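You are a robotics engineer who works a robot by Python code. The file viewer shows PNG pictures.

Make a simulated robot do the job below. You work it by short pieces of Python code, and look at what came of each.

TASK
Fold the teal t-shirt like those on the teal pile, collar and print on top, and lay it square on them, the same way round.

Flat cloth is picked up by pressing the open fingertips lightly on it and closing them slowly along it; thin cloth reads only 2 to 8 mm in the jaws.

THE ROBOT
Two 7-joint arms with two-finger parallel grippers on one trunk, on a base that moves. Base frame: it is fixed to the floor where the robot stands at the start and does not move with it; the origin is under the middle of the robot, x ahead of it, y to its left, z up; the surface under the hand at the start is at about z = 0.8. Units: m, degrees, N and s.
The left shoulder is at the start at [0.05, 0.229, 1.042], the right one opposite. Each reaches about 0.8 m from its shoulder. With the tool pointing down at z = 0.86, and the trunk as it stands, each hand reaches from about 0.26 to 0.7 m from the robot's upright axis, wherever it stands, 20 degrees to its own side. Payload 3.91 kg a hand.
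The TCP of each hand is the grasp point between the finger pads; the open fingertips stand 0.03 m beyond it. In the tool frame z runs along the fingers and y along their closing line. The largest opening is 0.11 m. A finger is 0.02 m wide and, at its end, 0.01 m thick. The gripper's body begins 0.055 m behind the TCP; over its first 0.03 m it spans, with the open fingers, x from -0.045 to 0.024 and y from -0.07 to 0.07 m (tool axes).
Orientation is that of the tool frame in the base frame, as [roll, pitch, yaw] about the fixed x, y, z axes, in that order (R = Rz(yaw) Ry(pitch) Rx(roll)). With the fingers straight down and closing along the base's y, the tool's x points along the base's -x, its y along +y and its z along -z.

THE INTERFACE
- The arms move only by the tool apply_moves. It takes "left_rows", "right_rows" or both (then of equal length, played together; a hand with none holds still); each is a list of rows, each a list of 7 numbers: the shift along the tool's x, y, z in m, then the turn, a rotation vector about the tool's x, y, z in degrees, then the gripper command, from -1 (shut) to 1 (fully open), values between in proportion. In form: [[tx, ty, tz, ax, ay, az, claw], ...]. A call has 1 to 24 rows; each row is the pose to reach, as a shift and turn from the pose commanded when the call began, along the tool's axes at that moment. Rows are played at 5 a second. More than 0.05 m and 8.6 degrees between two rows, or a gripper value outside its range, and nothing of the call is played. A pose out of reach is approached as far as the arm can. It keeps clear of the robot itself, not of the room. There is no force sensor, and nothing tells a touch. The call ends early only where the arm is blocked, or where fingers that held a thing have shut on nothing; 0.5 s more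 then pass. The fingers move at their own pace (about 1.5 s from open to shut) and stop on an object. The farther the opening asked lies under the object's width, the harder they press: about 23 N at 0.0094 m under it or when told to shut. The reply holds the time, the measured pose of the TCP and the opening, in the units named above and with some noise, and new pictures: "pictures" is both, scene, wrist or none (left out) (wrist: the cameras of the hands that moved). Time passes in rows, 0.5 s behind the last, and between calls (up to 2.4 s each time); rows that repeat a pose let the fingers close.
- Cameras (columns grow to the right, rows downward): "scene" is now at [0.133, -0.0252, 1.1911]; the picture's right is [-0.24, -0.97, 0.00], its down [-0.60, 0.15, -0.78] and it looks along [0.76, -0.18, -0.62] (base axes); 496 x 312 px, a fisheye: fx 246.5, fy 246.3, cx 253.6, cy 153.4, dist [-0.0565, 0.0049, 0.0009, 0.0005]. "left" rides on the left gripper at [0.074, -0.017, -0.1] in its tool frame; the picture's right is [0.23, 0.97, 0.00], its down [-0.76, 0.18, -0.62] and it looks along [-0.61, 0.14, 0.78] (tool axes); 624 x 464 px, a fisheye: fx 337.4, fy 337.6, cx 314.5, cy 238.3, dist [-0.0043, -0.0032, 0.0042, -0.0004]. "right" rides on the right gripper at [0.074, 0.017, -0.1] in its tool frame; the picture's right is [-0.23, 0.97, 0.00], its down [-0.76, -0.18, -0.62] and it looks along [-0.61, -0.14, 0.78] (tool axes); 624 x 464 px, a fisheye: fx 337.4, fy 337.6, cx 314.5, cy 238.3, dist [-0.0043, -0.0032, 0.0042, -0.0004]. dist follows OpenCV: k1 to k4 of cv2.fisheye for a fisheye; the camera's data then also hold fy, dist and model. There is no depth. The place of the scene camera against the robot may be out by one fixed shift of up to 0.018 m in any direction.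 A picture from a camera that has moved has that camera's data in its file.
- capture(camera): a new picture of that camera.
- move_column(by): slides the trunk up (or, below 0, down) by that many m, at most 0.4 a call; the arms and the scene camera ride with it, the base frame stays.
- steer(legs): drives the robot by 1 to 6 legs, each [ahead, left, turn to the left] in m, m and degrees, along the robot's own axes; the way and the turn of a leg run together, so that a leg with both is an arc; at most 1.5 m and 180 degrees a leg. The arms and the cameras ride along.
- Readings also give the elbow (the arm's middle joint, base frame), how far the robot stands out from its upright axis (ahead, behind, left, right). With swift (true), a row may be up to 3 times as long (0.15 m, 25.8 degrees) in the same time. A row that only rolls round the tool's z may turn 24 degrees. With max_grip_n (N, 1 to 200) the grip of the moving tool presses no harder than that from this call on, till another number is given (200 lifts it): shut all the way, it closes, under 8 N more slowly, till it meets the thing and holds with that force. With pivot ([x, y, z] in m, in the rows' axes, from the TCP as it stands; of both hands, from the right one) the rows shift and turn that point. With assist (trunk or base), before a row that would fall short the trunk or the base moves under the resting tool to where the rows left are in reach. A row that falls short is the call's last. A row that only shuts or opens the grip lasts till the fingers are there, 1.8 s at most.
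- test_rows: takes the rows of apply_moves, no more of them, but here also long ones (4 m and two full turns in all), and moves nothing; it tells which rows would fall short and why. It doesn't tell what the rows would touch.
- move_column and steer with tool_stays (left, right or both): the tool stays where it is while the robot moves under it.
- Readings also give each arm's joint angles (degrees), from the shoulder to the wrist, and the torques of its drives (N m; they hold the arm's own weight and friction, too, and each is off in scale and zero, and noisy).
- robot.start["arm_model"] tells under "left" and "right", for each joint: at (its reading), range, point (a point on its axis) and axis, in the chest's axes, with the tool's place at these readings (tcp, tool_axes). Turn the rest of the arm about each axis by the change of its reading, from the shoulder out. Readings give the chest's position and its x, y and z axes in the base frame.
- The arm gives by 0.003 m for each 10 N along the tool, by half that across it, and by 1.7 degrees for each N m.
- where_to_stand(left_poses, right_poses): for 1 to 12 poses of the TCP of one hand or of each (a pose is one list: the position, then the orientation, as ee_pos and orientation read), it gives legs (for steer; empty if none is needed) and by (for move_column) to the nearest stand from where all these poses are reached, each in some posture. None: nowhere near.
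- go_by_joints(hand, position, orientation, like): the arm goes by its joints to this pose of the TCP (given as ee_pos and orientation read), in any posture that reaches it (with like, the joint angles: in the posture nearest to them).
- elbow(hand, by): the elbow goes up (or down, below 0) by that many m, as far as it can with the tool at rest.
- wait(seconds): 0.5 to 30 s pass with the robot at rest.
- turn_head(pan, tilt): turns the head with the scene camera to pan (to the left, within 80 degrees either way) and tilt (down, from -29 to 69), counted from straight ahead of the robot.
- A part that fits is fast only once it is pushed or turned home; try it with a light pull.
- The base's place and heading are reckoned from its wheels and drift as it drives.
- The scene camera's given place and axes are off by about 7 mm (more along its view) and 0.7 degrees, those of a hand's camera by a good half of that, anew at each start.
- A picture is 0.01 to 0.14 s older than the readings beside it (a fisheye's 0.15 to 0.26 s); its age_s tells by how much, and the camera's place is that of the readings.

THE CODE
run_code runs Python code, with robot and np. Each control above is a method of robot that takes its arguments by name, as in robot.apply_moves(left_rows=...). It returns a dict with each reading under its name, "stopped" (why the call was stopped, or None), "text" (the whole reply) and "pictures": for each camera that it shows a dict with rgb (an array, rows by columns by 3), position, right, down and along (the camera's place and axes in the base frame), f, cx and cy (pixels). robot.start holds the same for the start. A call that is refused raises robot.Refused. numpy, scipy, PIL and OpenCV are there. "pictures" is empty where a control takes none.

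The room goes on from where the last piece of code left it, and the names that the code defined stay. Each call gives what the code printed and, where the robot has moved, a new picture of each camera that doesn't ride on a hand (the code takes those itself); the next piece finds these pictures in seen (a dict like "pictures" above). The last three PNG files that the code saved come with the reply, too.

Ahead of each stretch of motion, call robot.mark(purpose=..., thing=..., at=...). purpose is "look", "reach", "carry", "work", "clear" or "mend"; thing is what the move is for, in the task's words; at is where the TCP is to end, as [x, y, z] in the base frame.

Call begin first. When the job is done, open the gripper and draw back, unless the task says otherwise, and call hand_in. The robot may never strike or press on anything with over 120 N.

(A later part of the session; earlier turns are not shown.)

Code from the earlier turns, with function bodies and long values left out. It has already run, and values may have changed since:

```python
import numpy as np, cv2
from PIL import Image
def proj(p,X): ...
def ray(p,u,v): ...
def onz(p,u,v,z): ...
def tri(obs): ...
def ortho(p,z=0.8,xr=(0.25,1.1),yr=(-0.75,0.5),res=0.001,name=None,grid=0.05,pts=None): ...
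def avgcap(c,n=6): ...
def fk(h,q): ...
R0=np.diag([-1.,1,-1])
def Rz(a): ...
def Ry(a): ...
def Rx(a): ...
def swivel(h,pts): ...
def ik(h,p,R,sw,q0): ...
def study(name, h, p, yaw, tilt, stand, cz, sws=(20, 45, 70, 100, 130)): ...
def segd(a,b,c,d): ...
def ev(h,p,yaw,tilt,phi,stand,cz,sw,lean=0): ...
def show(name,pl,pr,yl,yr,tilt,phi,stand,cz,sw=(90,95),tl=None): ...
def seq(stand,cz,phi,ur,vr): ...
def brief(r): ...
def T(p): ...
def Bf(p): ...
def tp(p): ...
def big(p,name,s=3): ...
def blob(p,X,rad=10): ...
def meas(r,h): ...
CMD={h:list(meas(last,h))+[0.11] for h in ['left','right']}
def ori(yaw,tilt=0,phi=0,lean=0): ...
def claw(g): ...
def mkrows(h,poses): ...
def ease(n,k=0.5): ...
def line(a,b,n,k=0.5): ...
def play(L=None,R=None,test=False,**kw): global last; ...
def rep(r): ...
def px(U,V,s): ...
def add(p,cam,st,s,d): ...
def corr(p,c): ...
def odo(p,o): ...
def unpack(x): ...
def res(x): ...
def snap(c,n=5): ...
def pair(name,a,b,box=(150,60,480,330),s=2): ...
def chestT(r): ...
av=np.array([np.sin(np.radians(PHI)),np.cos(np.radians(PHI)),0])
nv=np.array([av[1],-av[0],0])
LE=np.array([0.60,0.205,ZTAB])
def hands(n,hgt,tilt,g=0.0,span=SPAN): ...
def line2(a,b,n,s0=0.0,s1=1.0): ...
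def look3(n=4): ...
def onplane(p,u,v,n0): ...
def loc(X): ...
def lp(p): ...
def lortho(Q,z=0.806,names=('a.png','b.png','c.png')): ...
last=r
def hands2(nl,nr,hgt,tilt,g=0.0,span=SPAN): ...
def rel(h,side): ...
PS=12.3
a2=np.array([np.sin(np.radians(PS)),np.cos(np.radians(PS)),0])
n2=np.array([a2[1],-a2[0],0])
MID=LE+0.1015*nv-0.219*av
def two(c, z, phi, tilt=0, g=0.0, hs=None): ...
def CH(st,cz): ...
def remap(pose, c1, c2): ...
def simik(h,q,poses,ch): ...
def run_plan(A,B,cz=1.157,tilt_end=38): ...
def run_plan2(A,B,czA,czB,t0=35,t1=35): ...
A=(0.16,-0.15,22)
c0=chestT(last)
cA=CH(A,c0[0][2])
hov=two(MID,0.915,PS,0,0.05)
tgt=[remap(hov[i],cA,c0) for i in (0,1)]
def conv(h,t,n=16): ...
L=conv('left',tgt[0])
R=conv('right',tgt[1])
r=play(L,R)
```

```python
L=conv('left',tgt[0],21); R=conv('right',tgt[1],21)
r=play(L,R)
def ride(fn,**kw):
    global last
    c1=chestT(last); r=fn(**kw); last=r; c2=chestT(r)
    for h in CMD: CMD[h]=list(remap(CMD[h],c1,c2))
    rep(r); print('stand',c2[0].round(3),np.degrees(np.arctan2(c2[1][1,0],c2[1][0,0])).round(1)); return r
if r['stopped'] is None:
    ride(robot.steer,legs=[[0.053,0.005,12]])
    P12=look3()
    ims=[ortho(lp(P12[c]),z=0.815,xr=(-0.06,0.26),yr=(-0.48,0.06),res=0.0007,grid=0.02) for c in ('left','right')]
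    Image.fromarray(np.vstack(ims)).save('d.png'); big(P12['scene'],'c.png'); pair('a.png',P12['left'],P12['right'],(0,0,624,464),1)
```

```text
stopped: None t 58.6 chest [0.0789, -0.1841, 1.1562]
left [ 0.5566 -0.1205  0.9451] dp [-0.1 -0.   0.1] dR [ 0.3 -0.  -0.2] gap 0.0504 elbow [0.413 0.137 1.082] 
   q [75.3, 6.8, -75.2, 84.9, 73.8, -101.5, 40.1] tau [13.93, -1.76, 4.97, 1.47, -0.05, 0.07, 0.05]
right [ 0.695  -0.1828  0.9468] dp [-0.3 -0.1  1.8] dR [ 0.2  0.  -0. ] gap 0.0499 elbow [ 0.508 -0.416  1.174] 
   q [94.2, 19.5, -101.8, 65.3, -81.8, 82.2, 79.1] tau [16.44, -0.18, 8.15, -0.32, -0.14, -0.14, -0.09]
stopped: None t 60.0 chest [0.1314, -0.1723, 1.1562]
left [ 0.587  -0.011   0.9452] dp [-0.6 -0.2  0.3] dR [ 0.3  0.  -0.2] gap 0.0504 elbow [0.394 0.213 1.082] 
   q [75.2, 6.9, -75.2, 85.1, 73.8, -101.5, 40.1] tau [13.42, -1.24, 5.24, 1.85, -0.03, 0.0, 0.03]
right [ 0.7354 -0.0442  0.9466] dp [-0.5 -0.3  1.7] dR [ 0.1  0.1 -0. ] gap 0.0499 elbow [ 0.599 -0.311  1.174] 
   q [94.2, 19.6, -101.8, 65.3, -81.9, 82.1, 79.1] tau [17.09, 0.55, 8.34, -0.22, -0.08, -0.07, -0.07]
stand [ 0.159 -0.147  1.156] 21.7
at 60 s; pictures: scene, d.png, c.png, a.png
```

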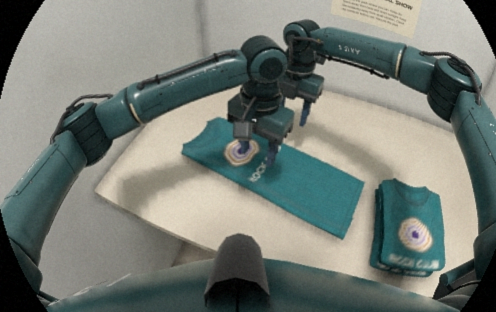

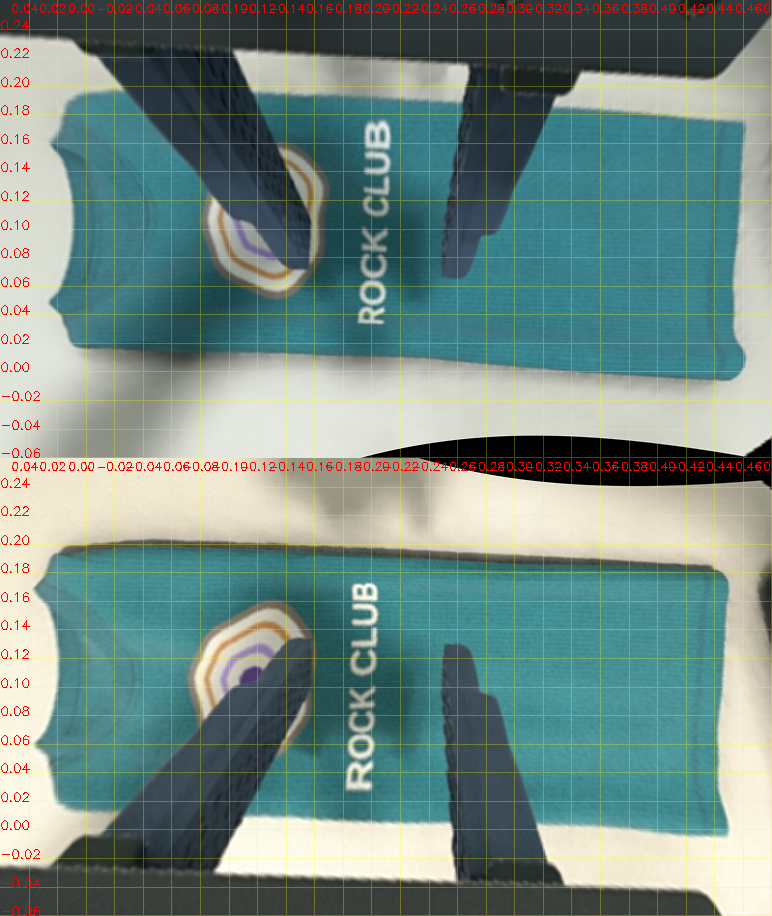

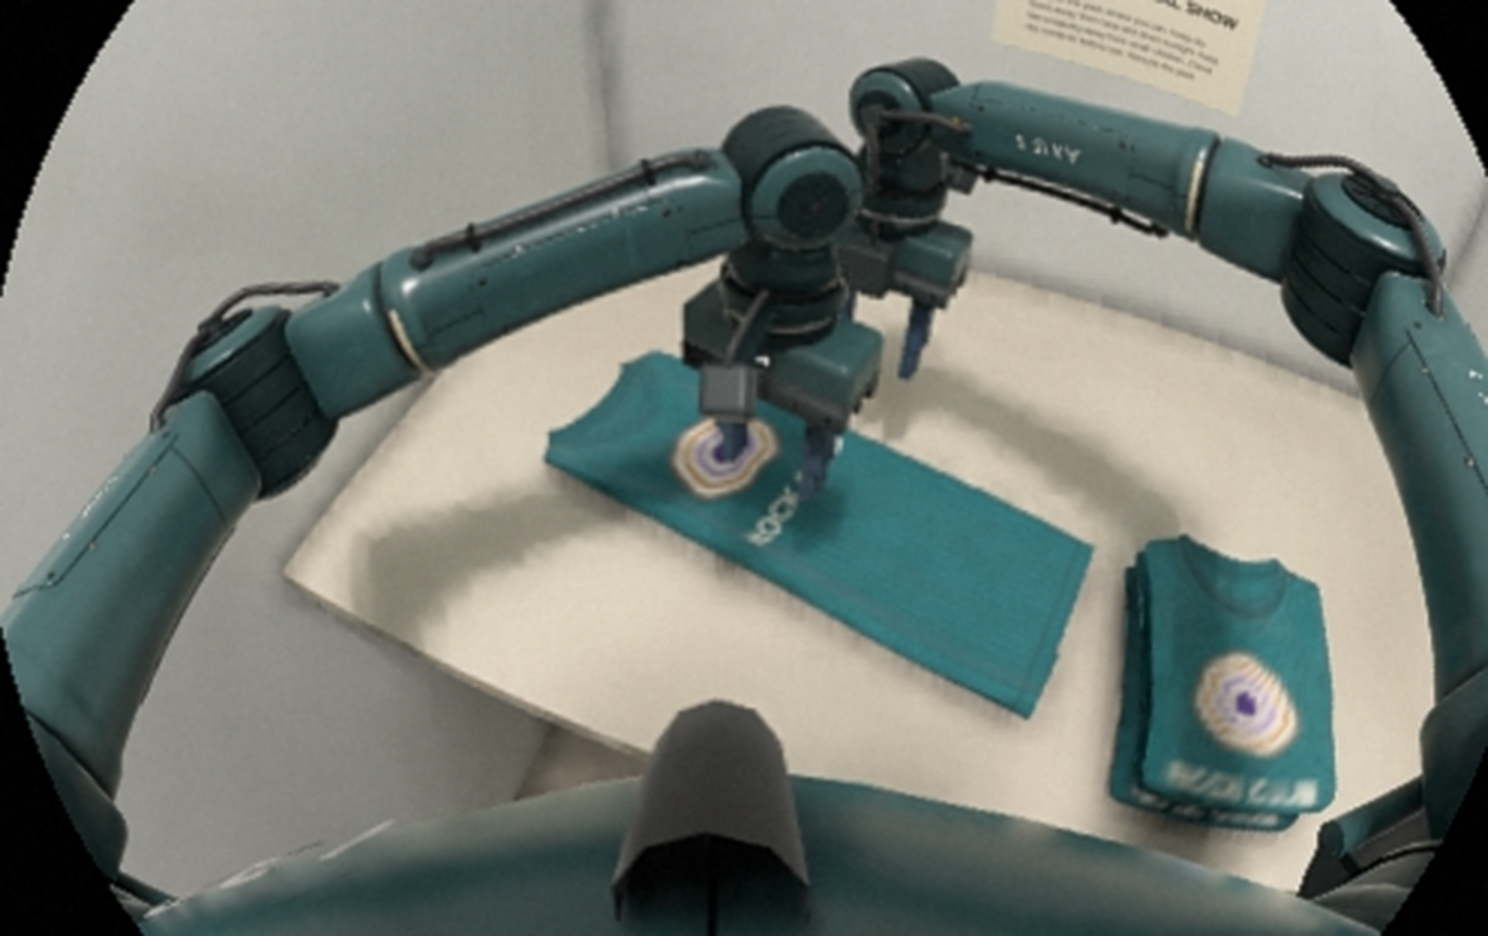

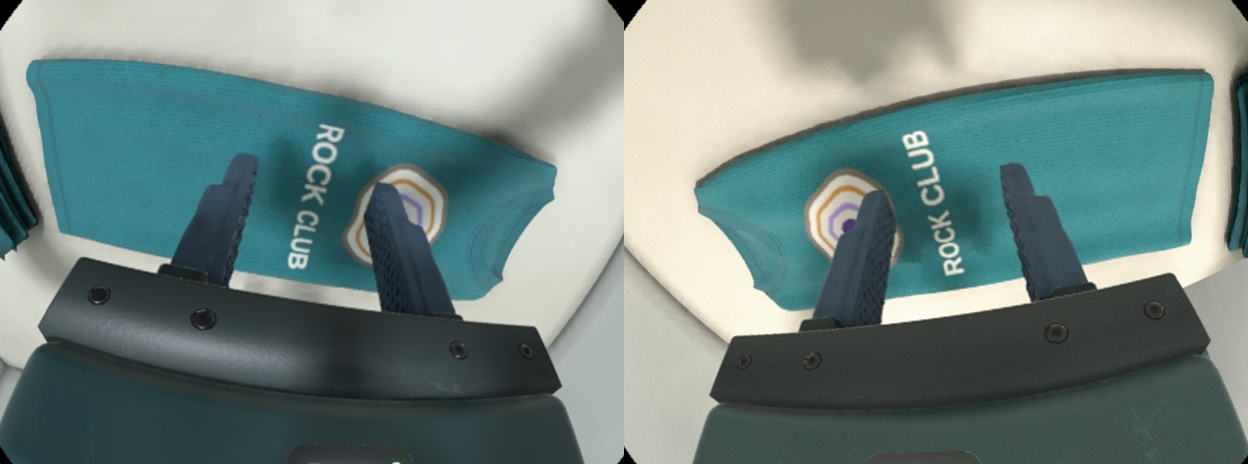

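```python
GL=LE+0.026*nv-0.221*av; GR=LE+0.177*nv-0.217*av
RL=two(MID,0.8,PS)[0][1]; RR=two(MID,0.8,PS)[1][1]
def at(G,z): return np.array([G[0],G[1],z])
L=line(CMD['left'],(at(GL,0.86),RL,0.05),4); L+=line(L[-1],(at(GL,0.835),RL,0.05),4)
R=line(CMD['right'],(at(GR,0.86),RR,0.05),4); R+=line(R[-1],(at(GR,0.837),RR,0.05),4)
play(L,R)
P13={c:snap(c) for c in ['left','right']}
pair('a.png',P13['left'],P13['right'],(130,40,500,340),2)
```

```text
stopped: None t 62.0 chest [0.1311, -0.1724, 1.1564]
left [ 0.5872 -0.0169  0.8372] dp [-0.1  0.3  2.2] dR [ 0.2 -0.  -0.4] gap 0.0503 elbow [0.38  0.201 1.03 ] 
   q [65.5, 5.9, -81.5, 79.7, 64.9, -91.1, 37.2] tau [11.51, -1.95, 4.01, 2.07, 0.02, 0.09, 0.01]
right [ 0.7363 -0.0387  0.8395] dp [-0.3  0.7  2.5] dR [ 0.1 -0.  -0.3] gap 0.0497 elbow [ 0.594 -0.289  1.117] 
   q [83.5, 15.5, -104.7, 57.9, -86.5, 72.7, 77.0] tau [15.8, 0.13, 6.43, 0.47, -0.08, -0.14, -0.02]
at 62 s; pictures: scene, a.png
```

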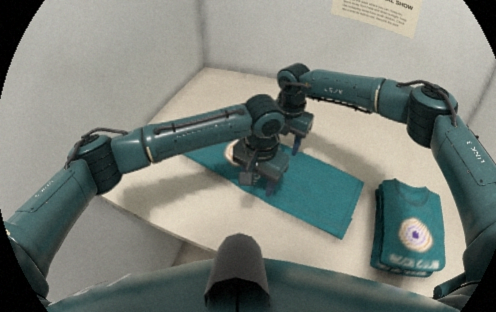

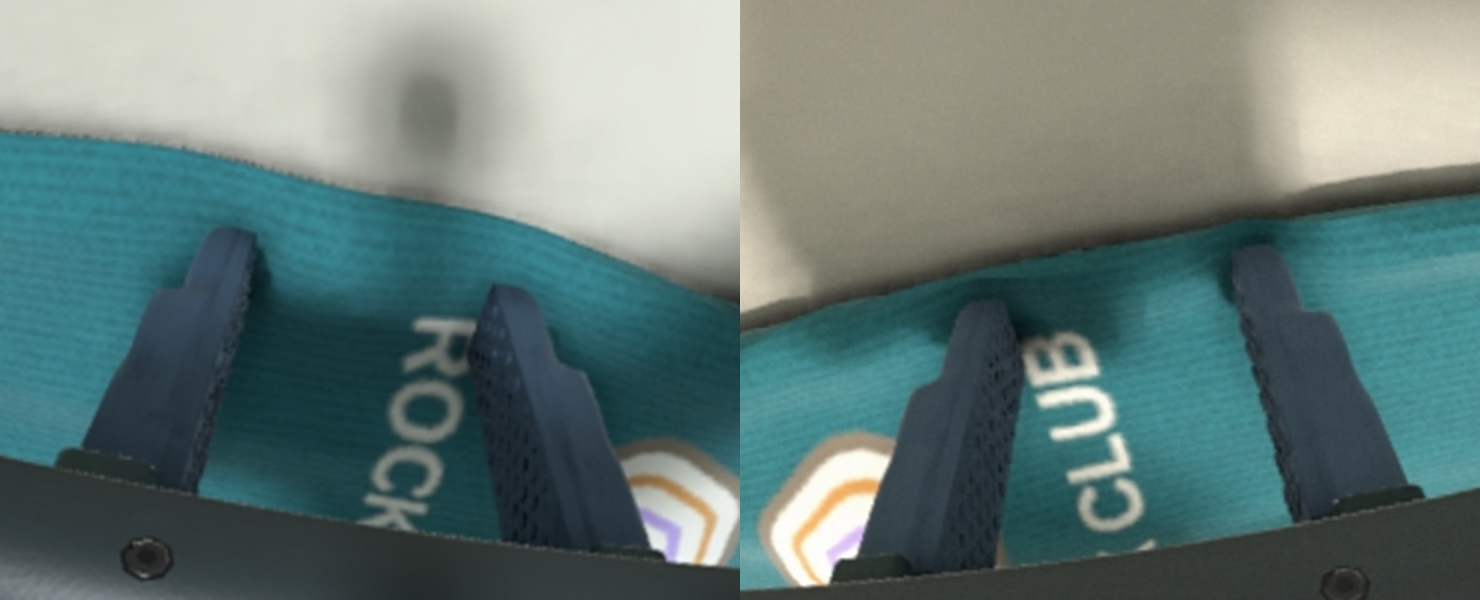

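```python
robot.mark(purpose='work',thing='teal t-shirt, pinch the middle for the half fold',at=list(Bf(at(GL,0.834))))
gs=[0.05,0.05]+list(np.arange(0.046,0.012,-0.004))+[0.0]
L=[];R=[]
for i,g in enumerate(gs):
    k=min(1,(i+1)/2); e=0.00005*i
    L.append((at(GL,0.835-0.0012*k-e),RL,g)); R.append((at(GR,0.837-0.0022*k-e),RR,g))
L.append(L[-1]); R.append(R[-1])
play(L,R)
P14=look3()
```

```text
stopped: None t 71.7 chest [0.1307, -0.1725, 1.1564]
left [ 0.5869 -0.0172  0.8371] dp [-0.3 -0.1  3.9] dR [ 0.4 -0.1 -0.2] gap 0.0074 elbow [0.38 0.2  1.03] 
   q [65.4, 5.8, -81.5, 79.6, 64.7, -91.2, 37.5] tau [9.86, -1.64, 2.93, 1.34, -0.03, 0.04, -0.05]
right [ 0.7358 -0.0392  0.8377] dp [-0.8  0.2  3.5] dR [ 0.5 -0.2  0. ] gap 0.006 elbow [ 0.595 -0.291  1.116] 
   q [83.3, 15.8, -104.7, 58.3, -86.7, 72.1, 76.9] tau [15.2, 0.73, 5.88, 0.12, -0.21, -0.12, -0.05]
at 72 s; pictures: scene, a.png, b.png, c.png
```

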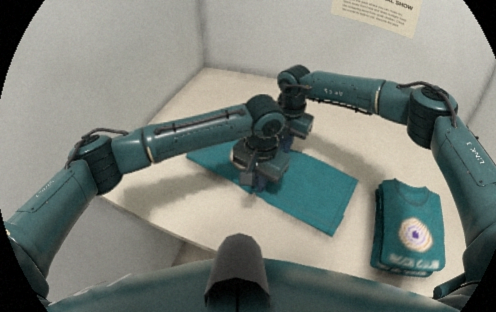

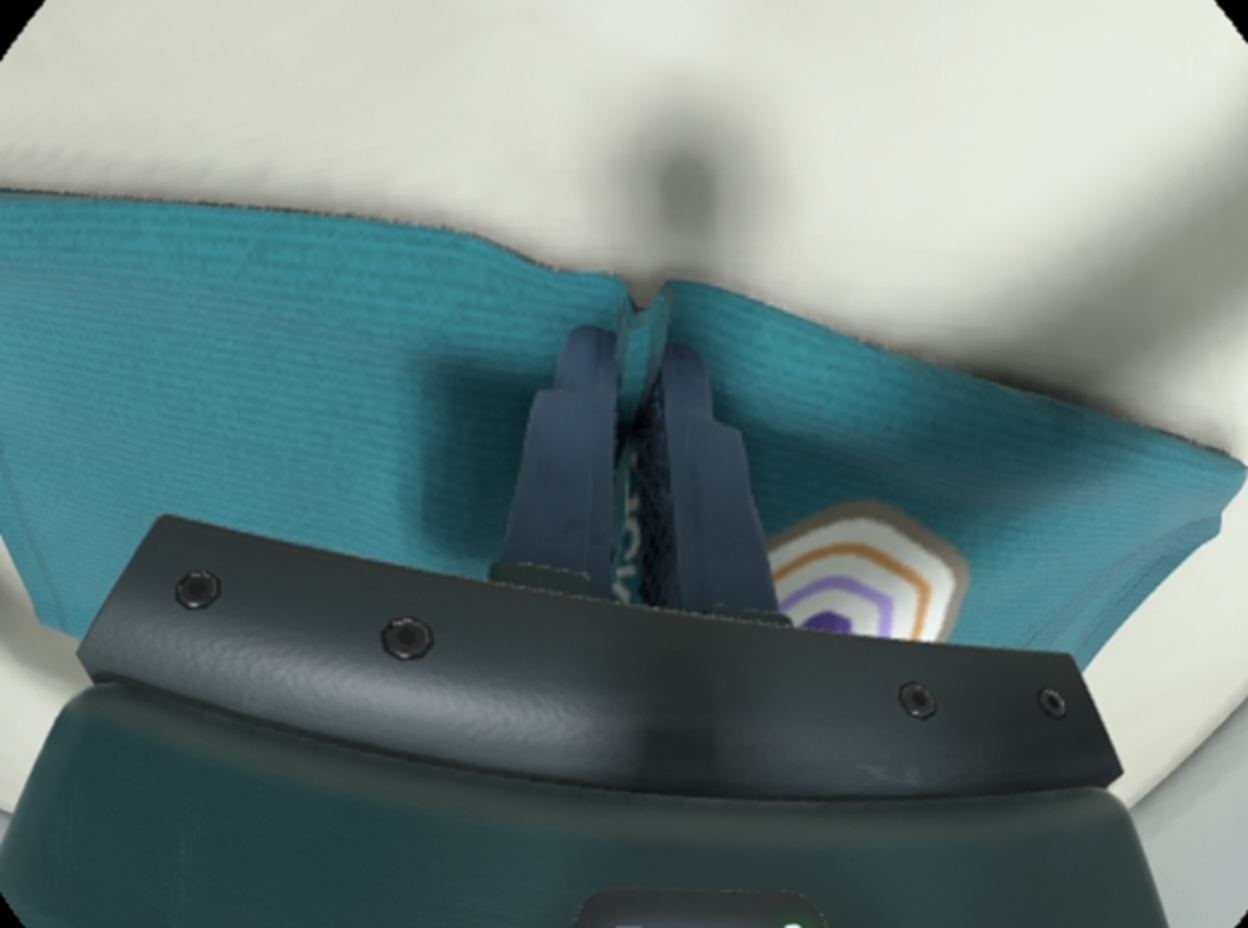

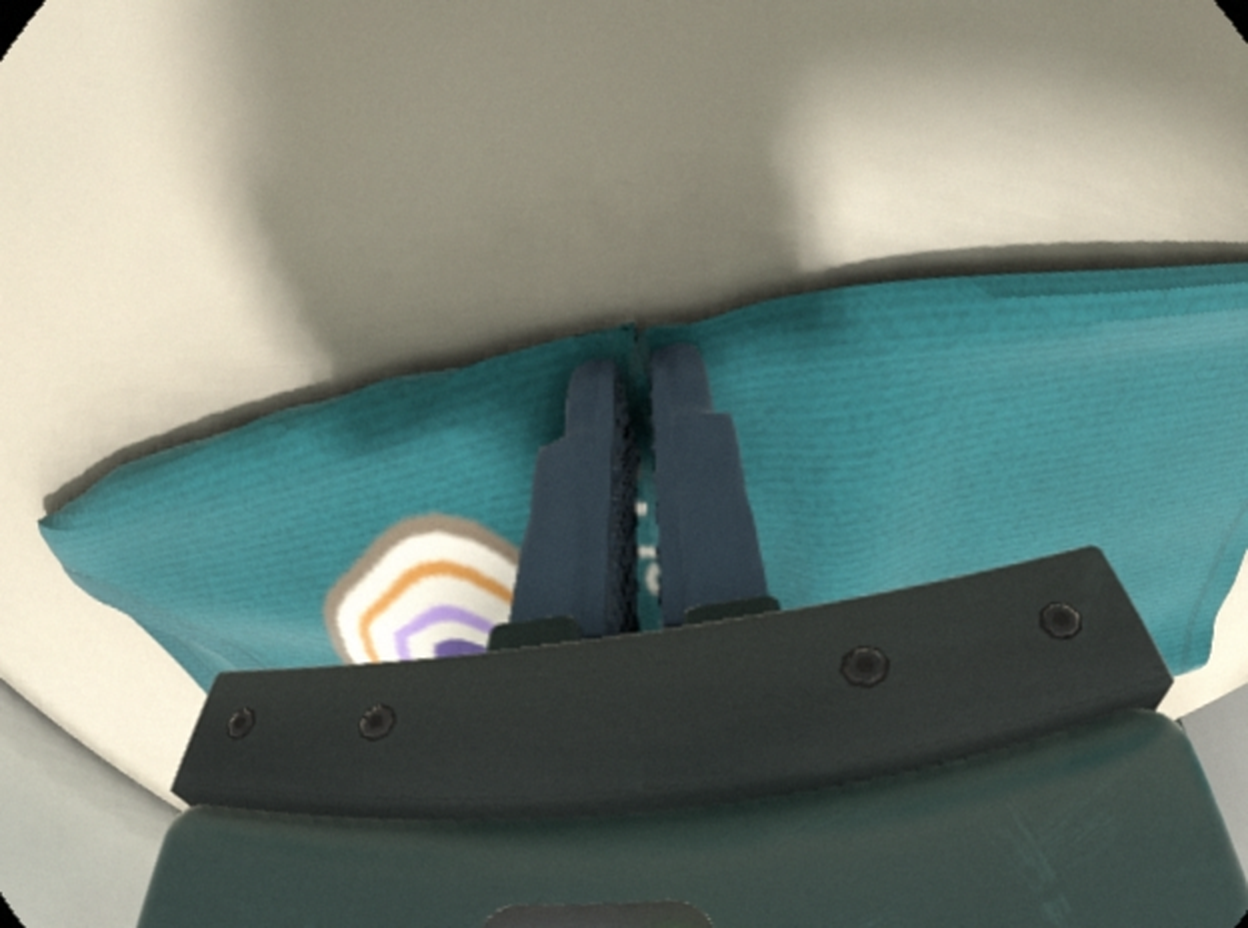

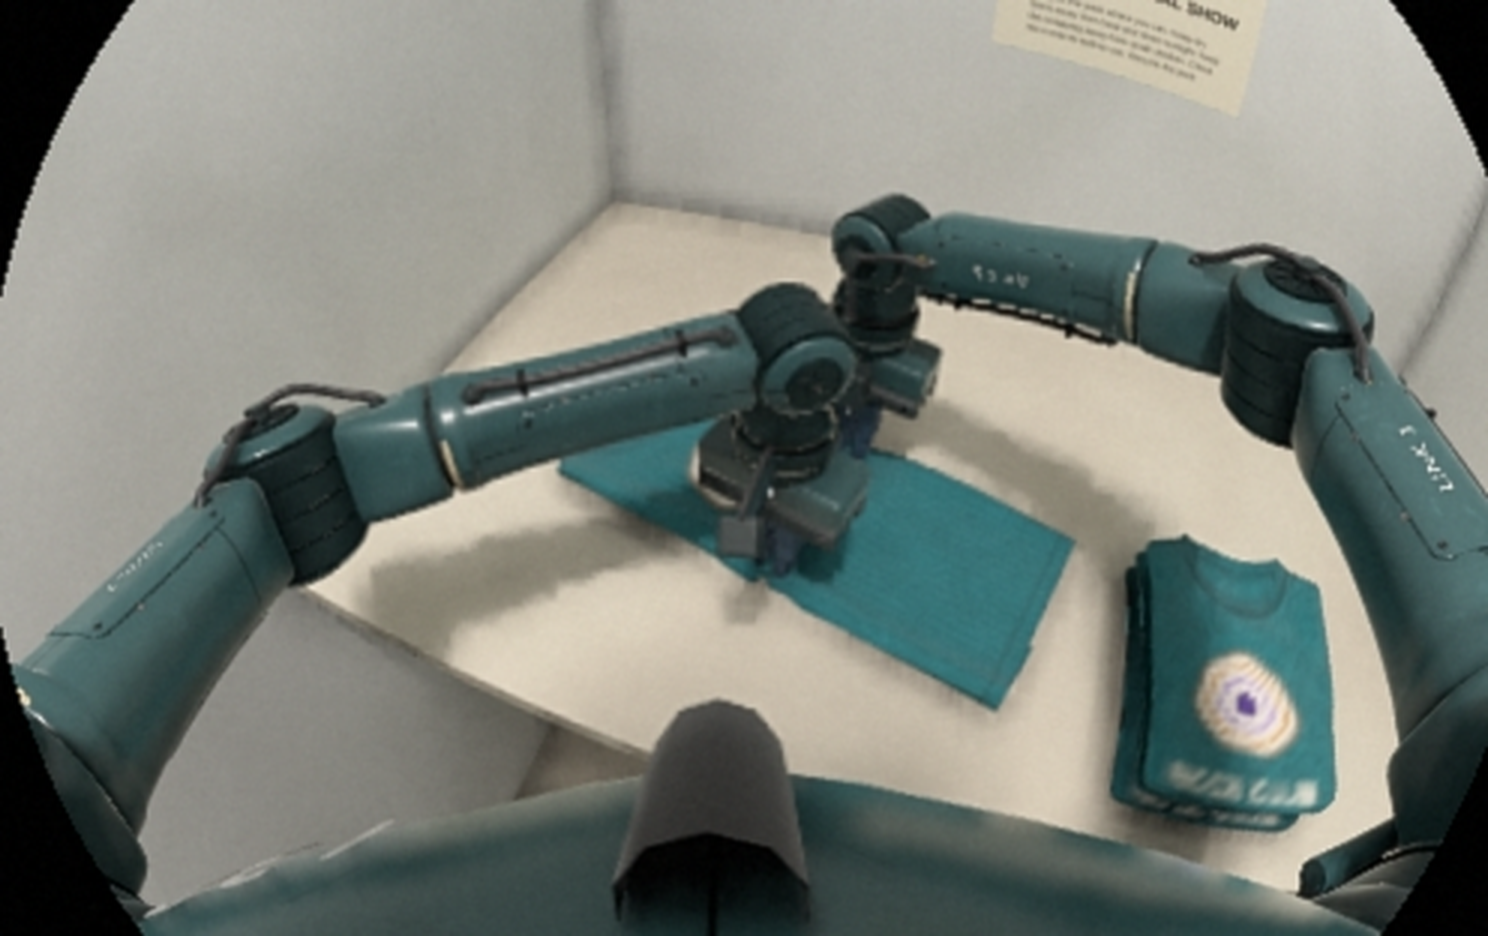

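```python
tipL=at(GL,0.8372-0.03); tipR=at(GR,0.8385-0.03); C0=(tipL+tipR)/2
R_ref=Rz(-PS)
OFF=[R_ref.T@(tipL-C0),R_ref.T@(tipR-C0)]
print(OFF)
def pk(c,phi,tilt=0,g=0.0):
    M=Rz(-phi)@Rx(tilt); out=[]
    for i,yaw in enumerate((0,-180)):
        Rm=M@Rz(yaw)@R0; tip=np.array(c,float)+Rz(-phi)@OFF[i]
        out.append((tip-0.03*Rm[:,2],Rm,g))
    return out
robot.mark(purpose='work',thing='teal t-shirt, fold in half by lifting its middle',at=list(Bf(at(GL,1.14))))
L=[];R=[]
for s in ease(10,0.8):
    a,b=pk(C0+[0,0,0.125*s],PS); L.append(a); R.append(b)
play(L,R)
P15=look3()
```

```text
[array([-0.07535891, -0.00502834, -0.00065   ]), array([0.07535891, 0.00502834, 0.00065   ])]
stopped: None t 74.1 chest [0.1315, -0.1726, 1.1557]
left [ 0.5864 -0.0179  0.9624] dp [-0.8 -0.8  0.2] dR [ 0.6  0.1 -0.3] gap 0.0072 elbow [0.399 0.21  1.103] 
   q [79.4, 6.1, -77.3, 84.9, 77.9, -100.9, 42.1] tau [13.44, -0.92, 5.57, 1.04, 0.07, -0.03, -0.07]
right [ 0.7358 -0.04    0.9655] dp [-0.8 -0.6  2. ] dR [ 0.5 -0.1 -0. ] gap 0.005 elbow [ 0.599 -0.308  1.18 ] 
   q [95.4, 19.2, -100.1, 64.9, -81.7, 84.2, 78.9] tau [17.03, 0.73, 8.31, -0.24, -0.12, -0.05, -0.05]
at 74 s; pictures: scene, a.png, b.png, c.png
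```

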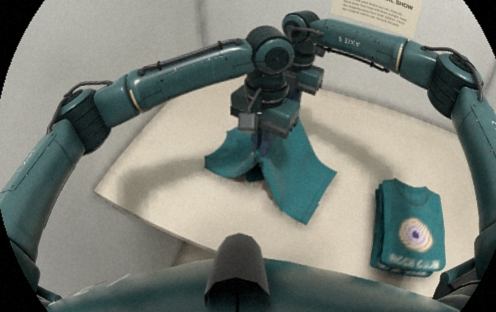

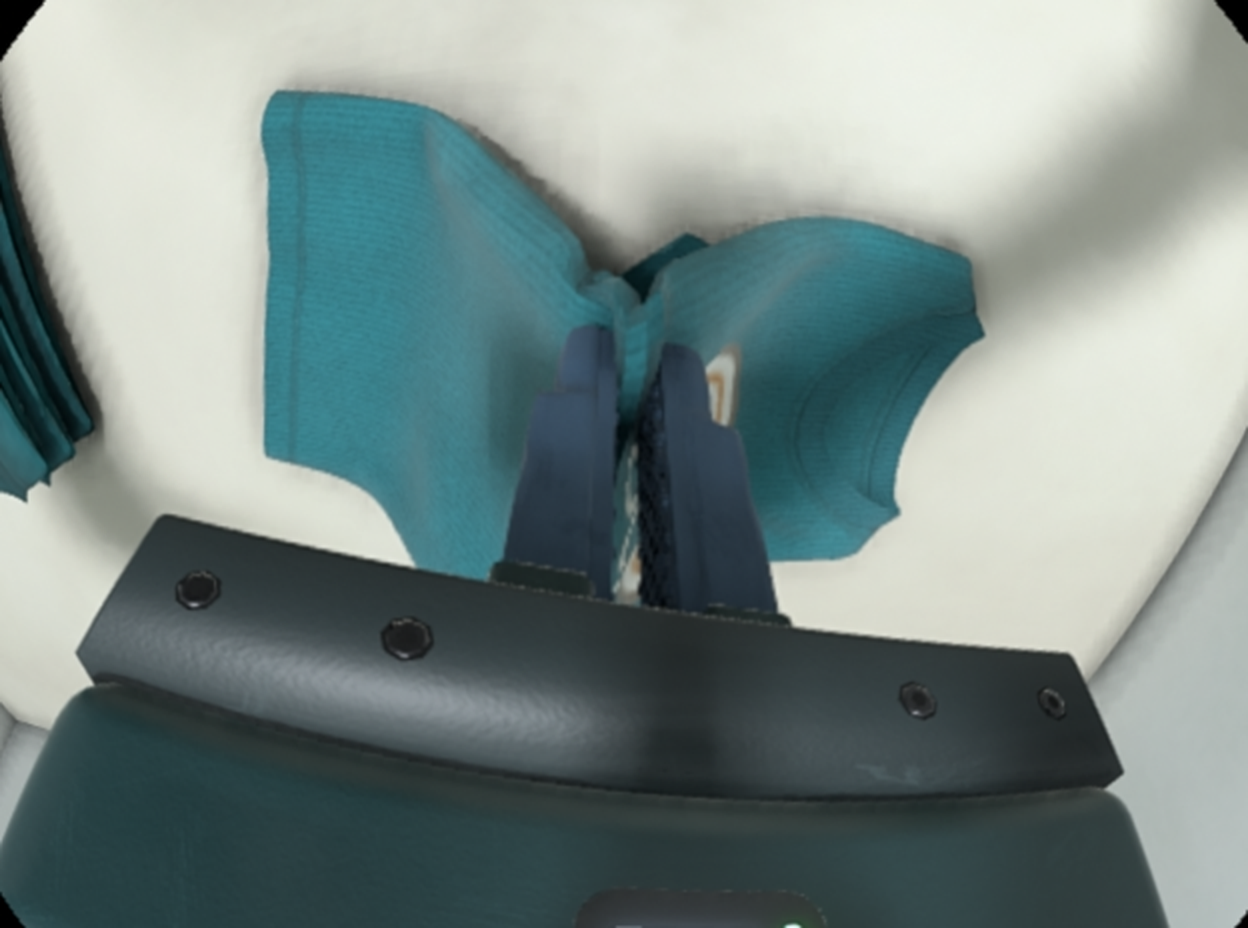

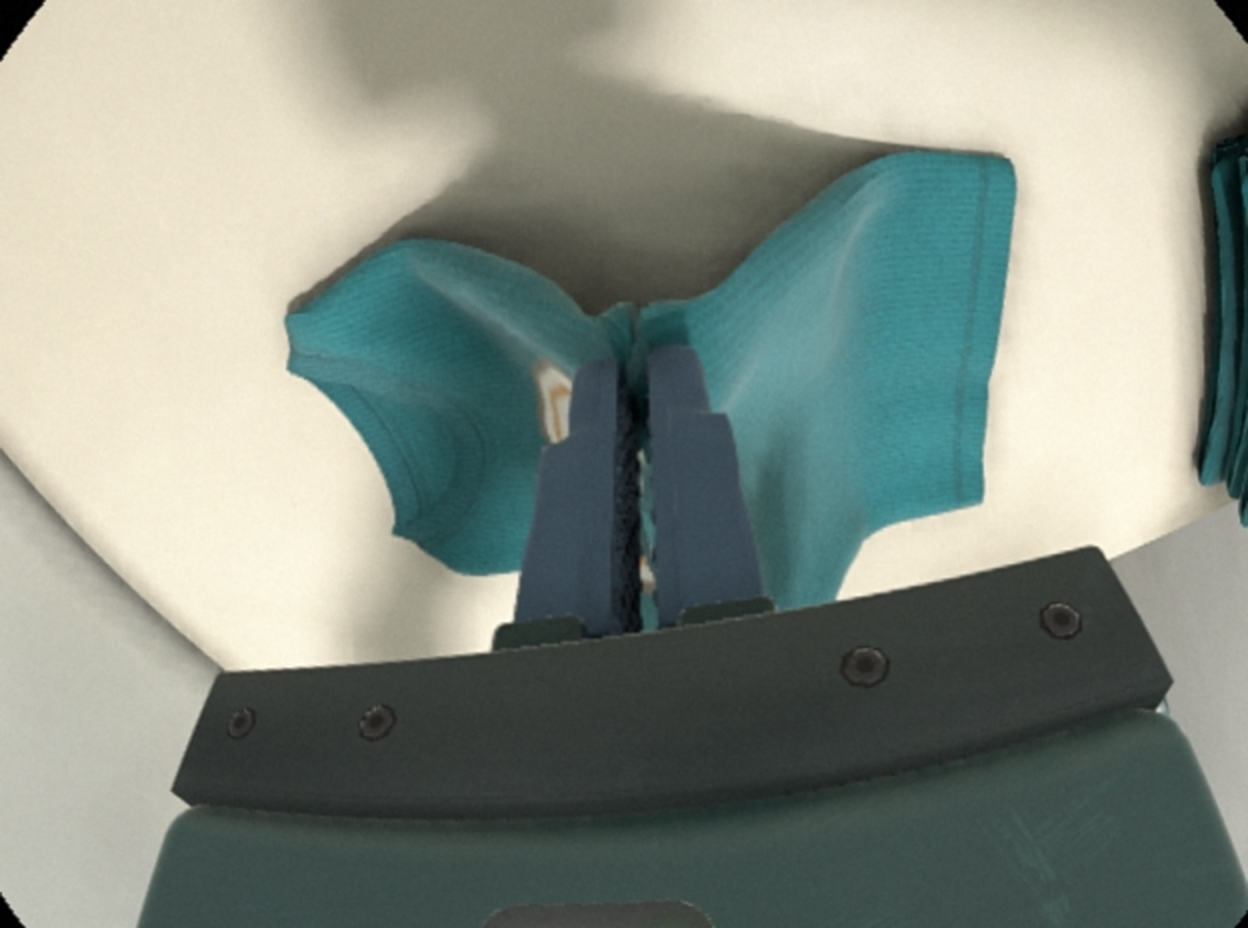

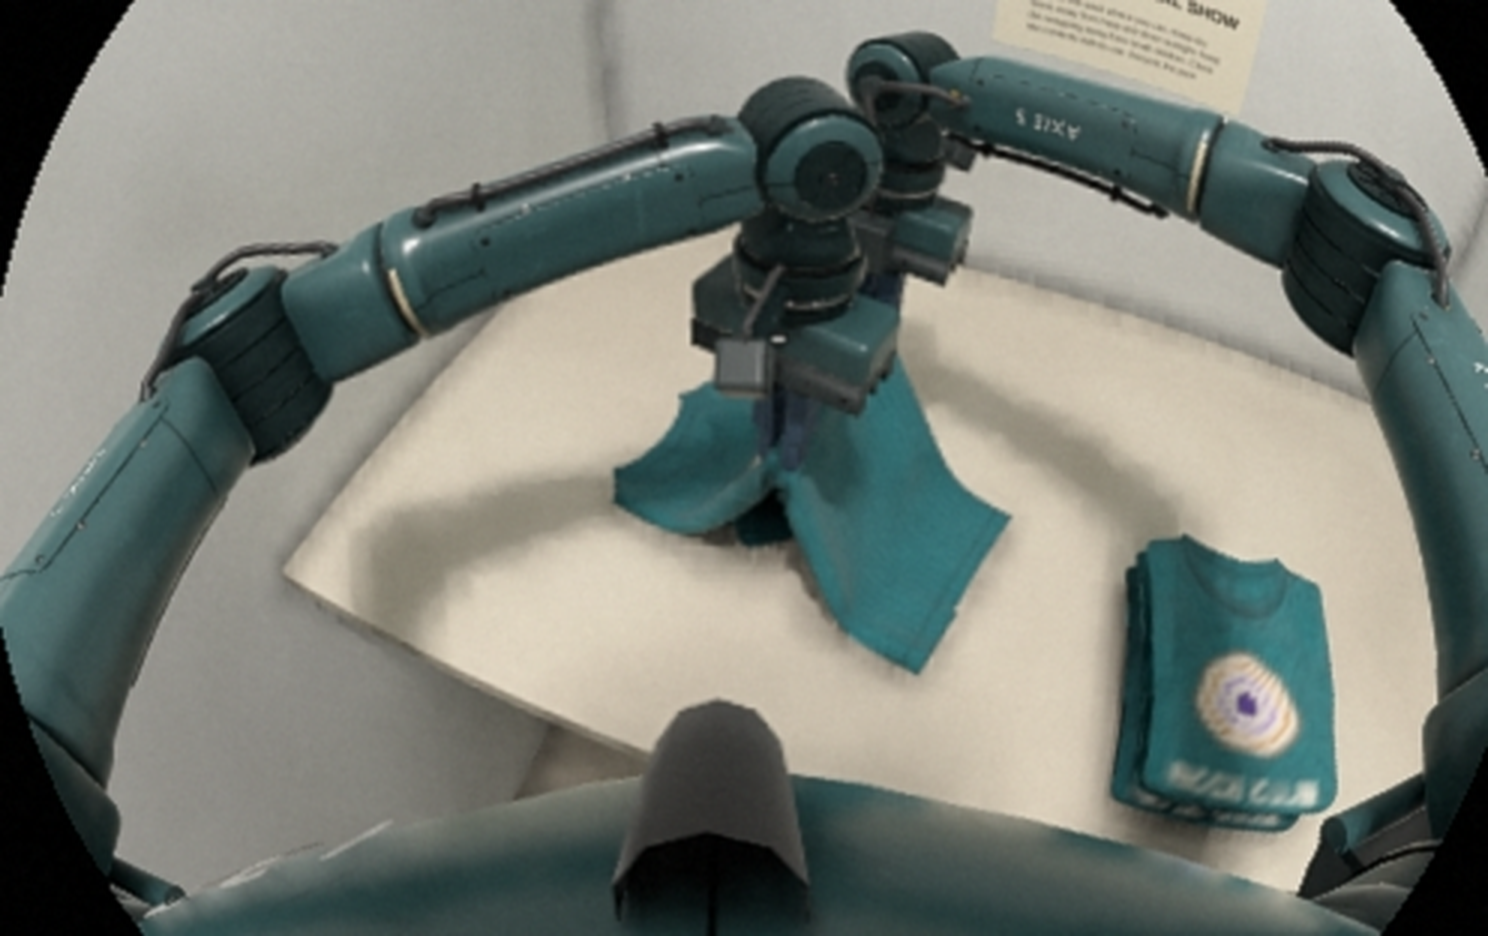

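```python
L=[];R=[]
for s in ease(7,0.6):
    a,b=pk(C0+[0,0,0.125+0.09*s],PS); L.append(a); R.append(b)
play(L,R)
ride(robot.move_column,by=0.11)
P16=look3()
```

```text
stopped: None t 76.1 chest [0.1316, -0.1725, 1.1554]
left [ 0.5868 -0.0178  1.0525] dp [-0.4 -0.6  0.3] dR [ 0.3 -0.1 -0.4] gap 0.0072 elbow [0.402 0.212 1.187] 
   q [95.4, 6.4, -80.9, 82.6, 93.9, -100.5, 42.6] tau [12.94, 0.28, 5.78, -0.1, -0.09, 0.03, -0.02]
right [ 0.7358 -0.04    1.0549] dp [-0.8 -0.6  1.4] dR [ 0.5 -0.  -0. ] gap 0.005 elbow [ 0.592 -0.305  1.224] 
   q [103.8, 18.1, -97.8, 61.8, -76.7, 92.7, 77.2] tau [17.06, 1.01, 8.09, -0.25, -0.15, -0.2, 0.0]
stopped: None t 78.5 chest [0.132, -0.1723, 1.2661]
left [ 0.5869 -0.0174  1.1617] dp [-0.6 -0.5 -1.1] dR [ 0.3  0.  -0.4] gap 0.0072 elbow [0.402 0.212 1.297] 
   q [95.1, 6.4, -80.8, 82.6, 93.7, -100.6, 42.5] tau [13.4, -0.15, 5.83, -0.13, 0.1, -0.05, -0.1]
right [ 0.7366 -0.0401  1.1642] dp [-0.4 -0.9  0.2] dR [ 0.4 -0.  -0. ] gap 0.005 elbow [ 0.592 -0.305  1.334] 
   q [103.6, 18.1, -97.8, 61.9, -76.8, 92.6, 77.3] tau [17.57, 0.76, 8.47, -0.59, -0.03, 0.03, -0.06]
stand [ 0.16  -0.147  1.266] 21.8
at 79 s; pictures: scene, a.png, b.png, c.png
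```

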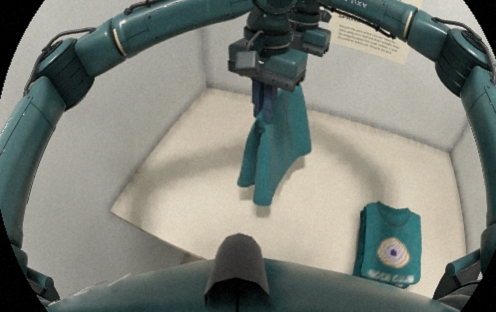

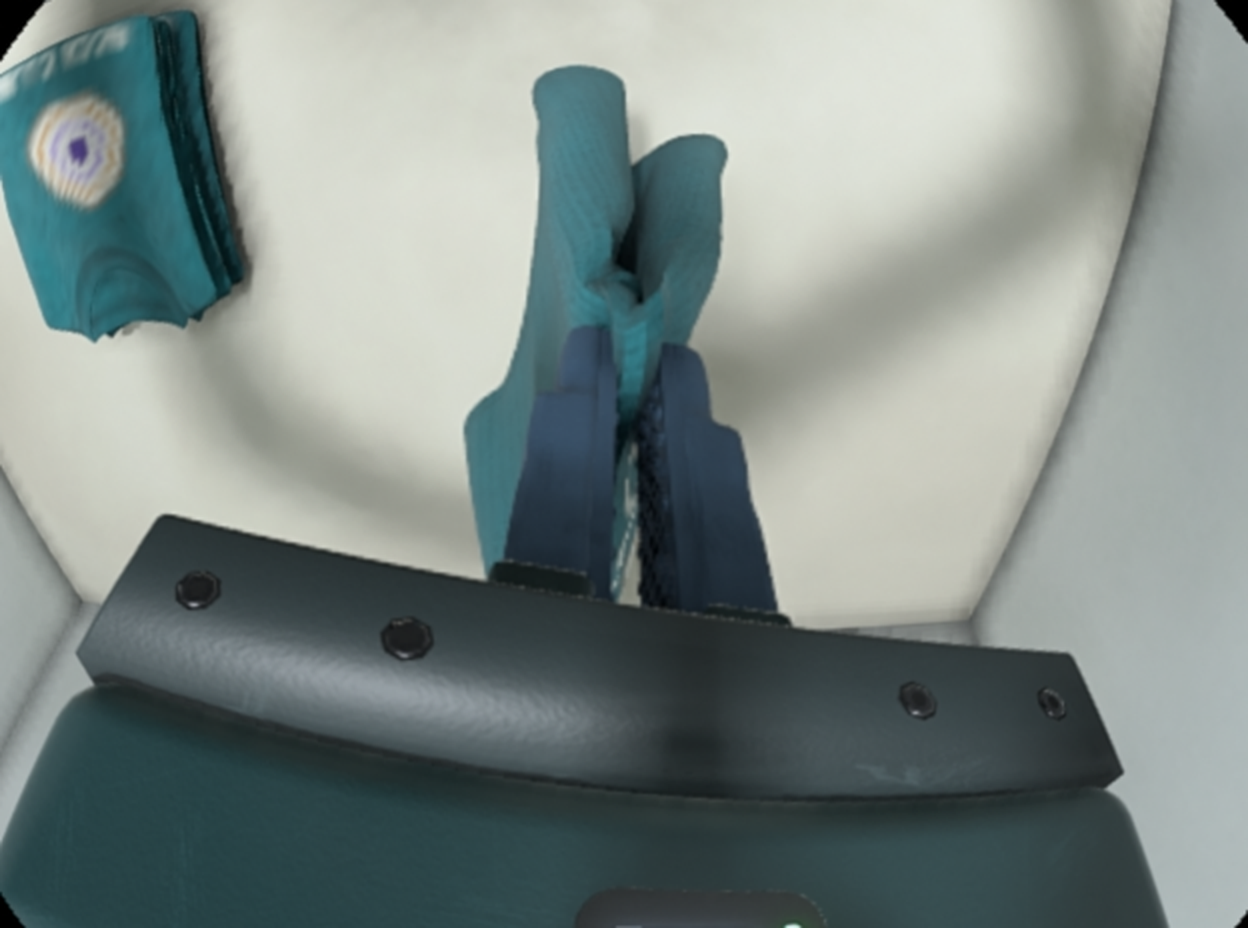

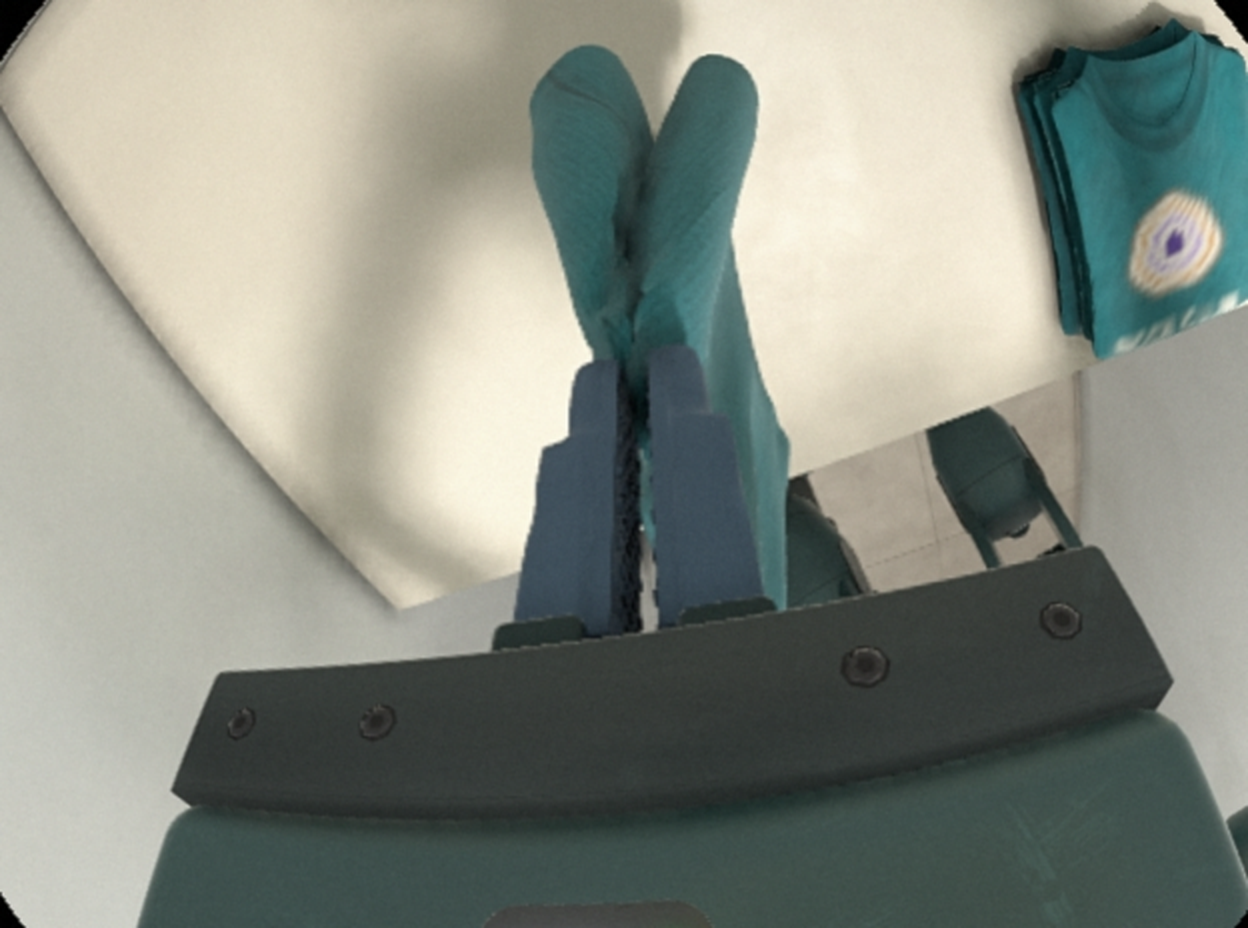

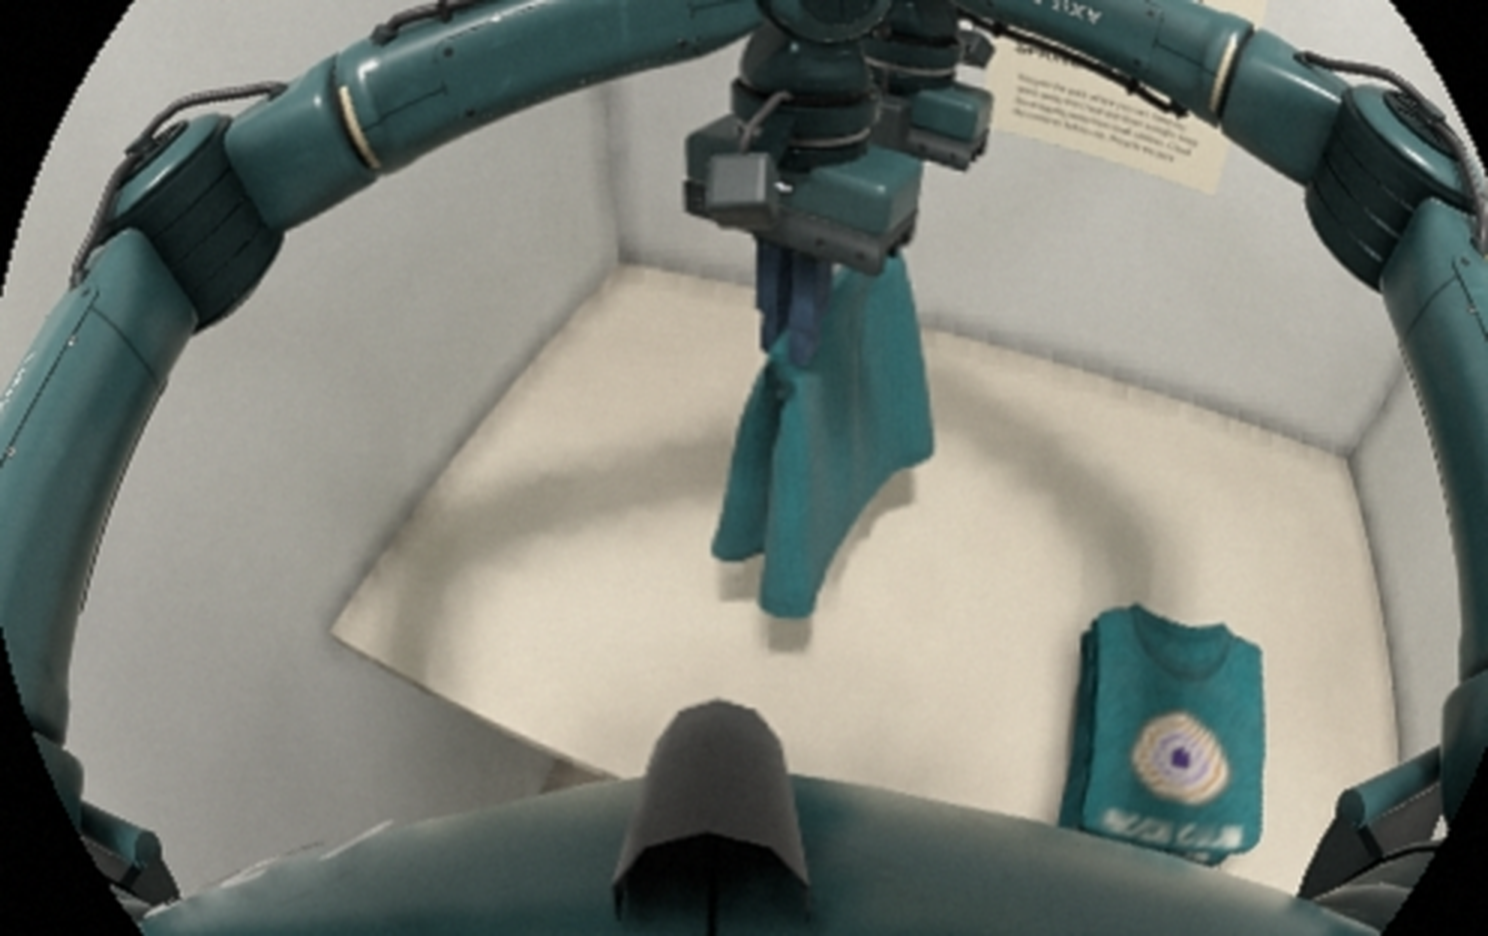

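```python
def pl2(X): d=np.array(X)-C0*[1,1,0]; return np.array([d@n2,d@a2,d[2]]).round(3)
for z in (0.90,0.92):
    print(z,'L hem',pl2(onz(P16['left'],*px(580,66,2),z)),'L sh',pl2(onz(P16['left'],*px(700,134,2),z)),'R sh',pl2(onz(P16['right'],*px(590,45,2),z)),'R hem',pl2(onz(P16['right'],*px(715,55,2),z)))
print('near hem',pl2(tri([(P16['left'],*px(580,66,2)),(P16['scene'],*px(787,617,3))])[0]))
print('near sh',pl2(tri([(P16['left'],*px(712,136,2)),(P16['scene'],*px(722,558,3))])[0]))
print('far hem',pl2(tri([(P16['right'],*px(750,75,2)),(P16['scene'],*px(932,455,3)),(P16['left'],*px(465,425,2))])[0]))
Image.fromarray(P16['scene']['rgb']).crop((220,70,330,220)).resize((880,1200),Image.BICUBIC).save('a.png')
```

```text
0.9 L hem [-0.116 -0.038  0.9  ] L sh [-0.094  0.031  0.9  ] R sh [0.144 0.018 0.9  ] R hem [ 0.125 -0.042  0.9  ]
0.92 L hem [-0.117 -0.037  0.92 ] L sh [-0.096  0.028  0.92 ] R sh [0.144 0.017 0.92 ] R hem [ 0.127 -0.041  0.92 ]
near hem [-0.117 -0.038  0.933]
near sh [-0.098  0.031  0.934]
far hem [ 0.112 -0.062  0.911]
at 79 s; pictures: a.png
```

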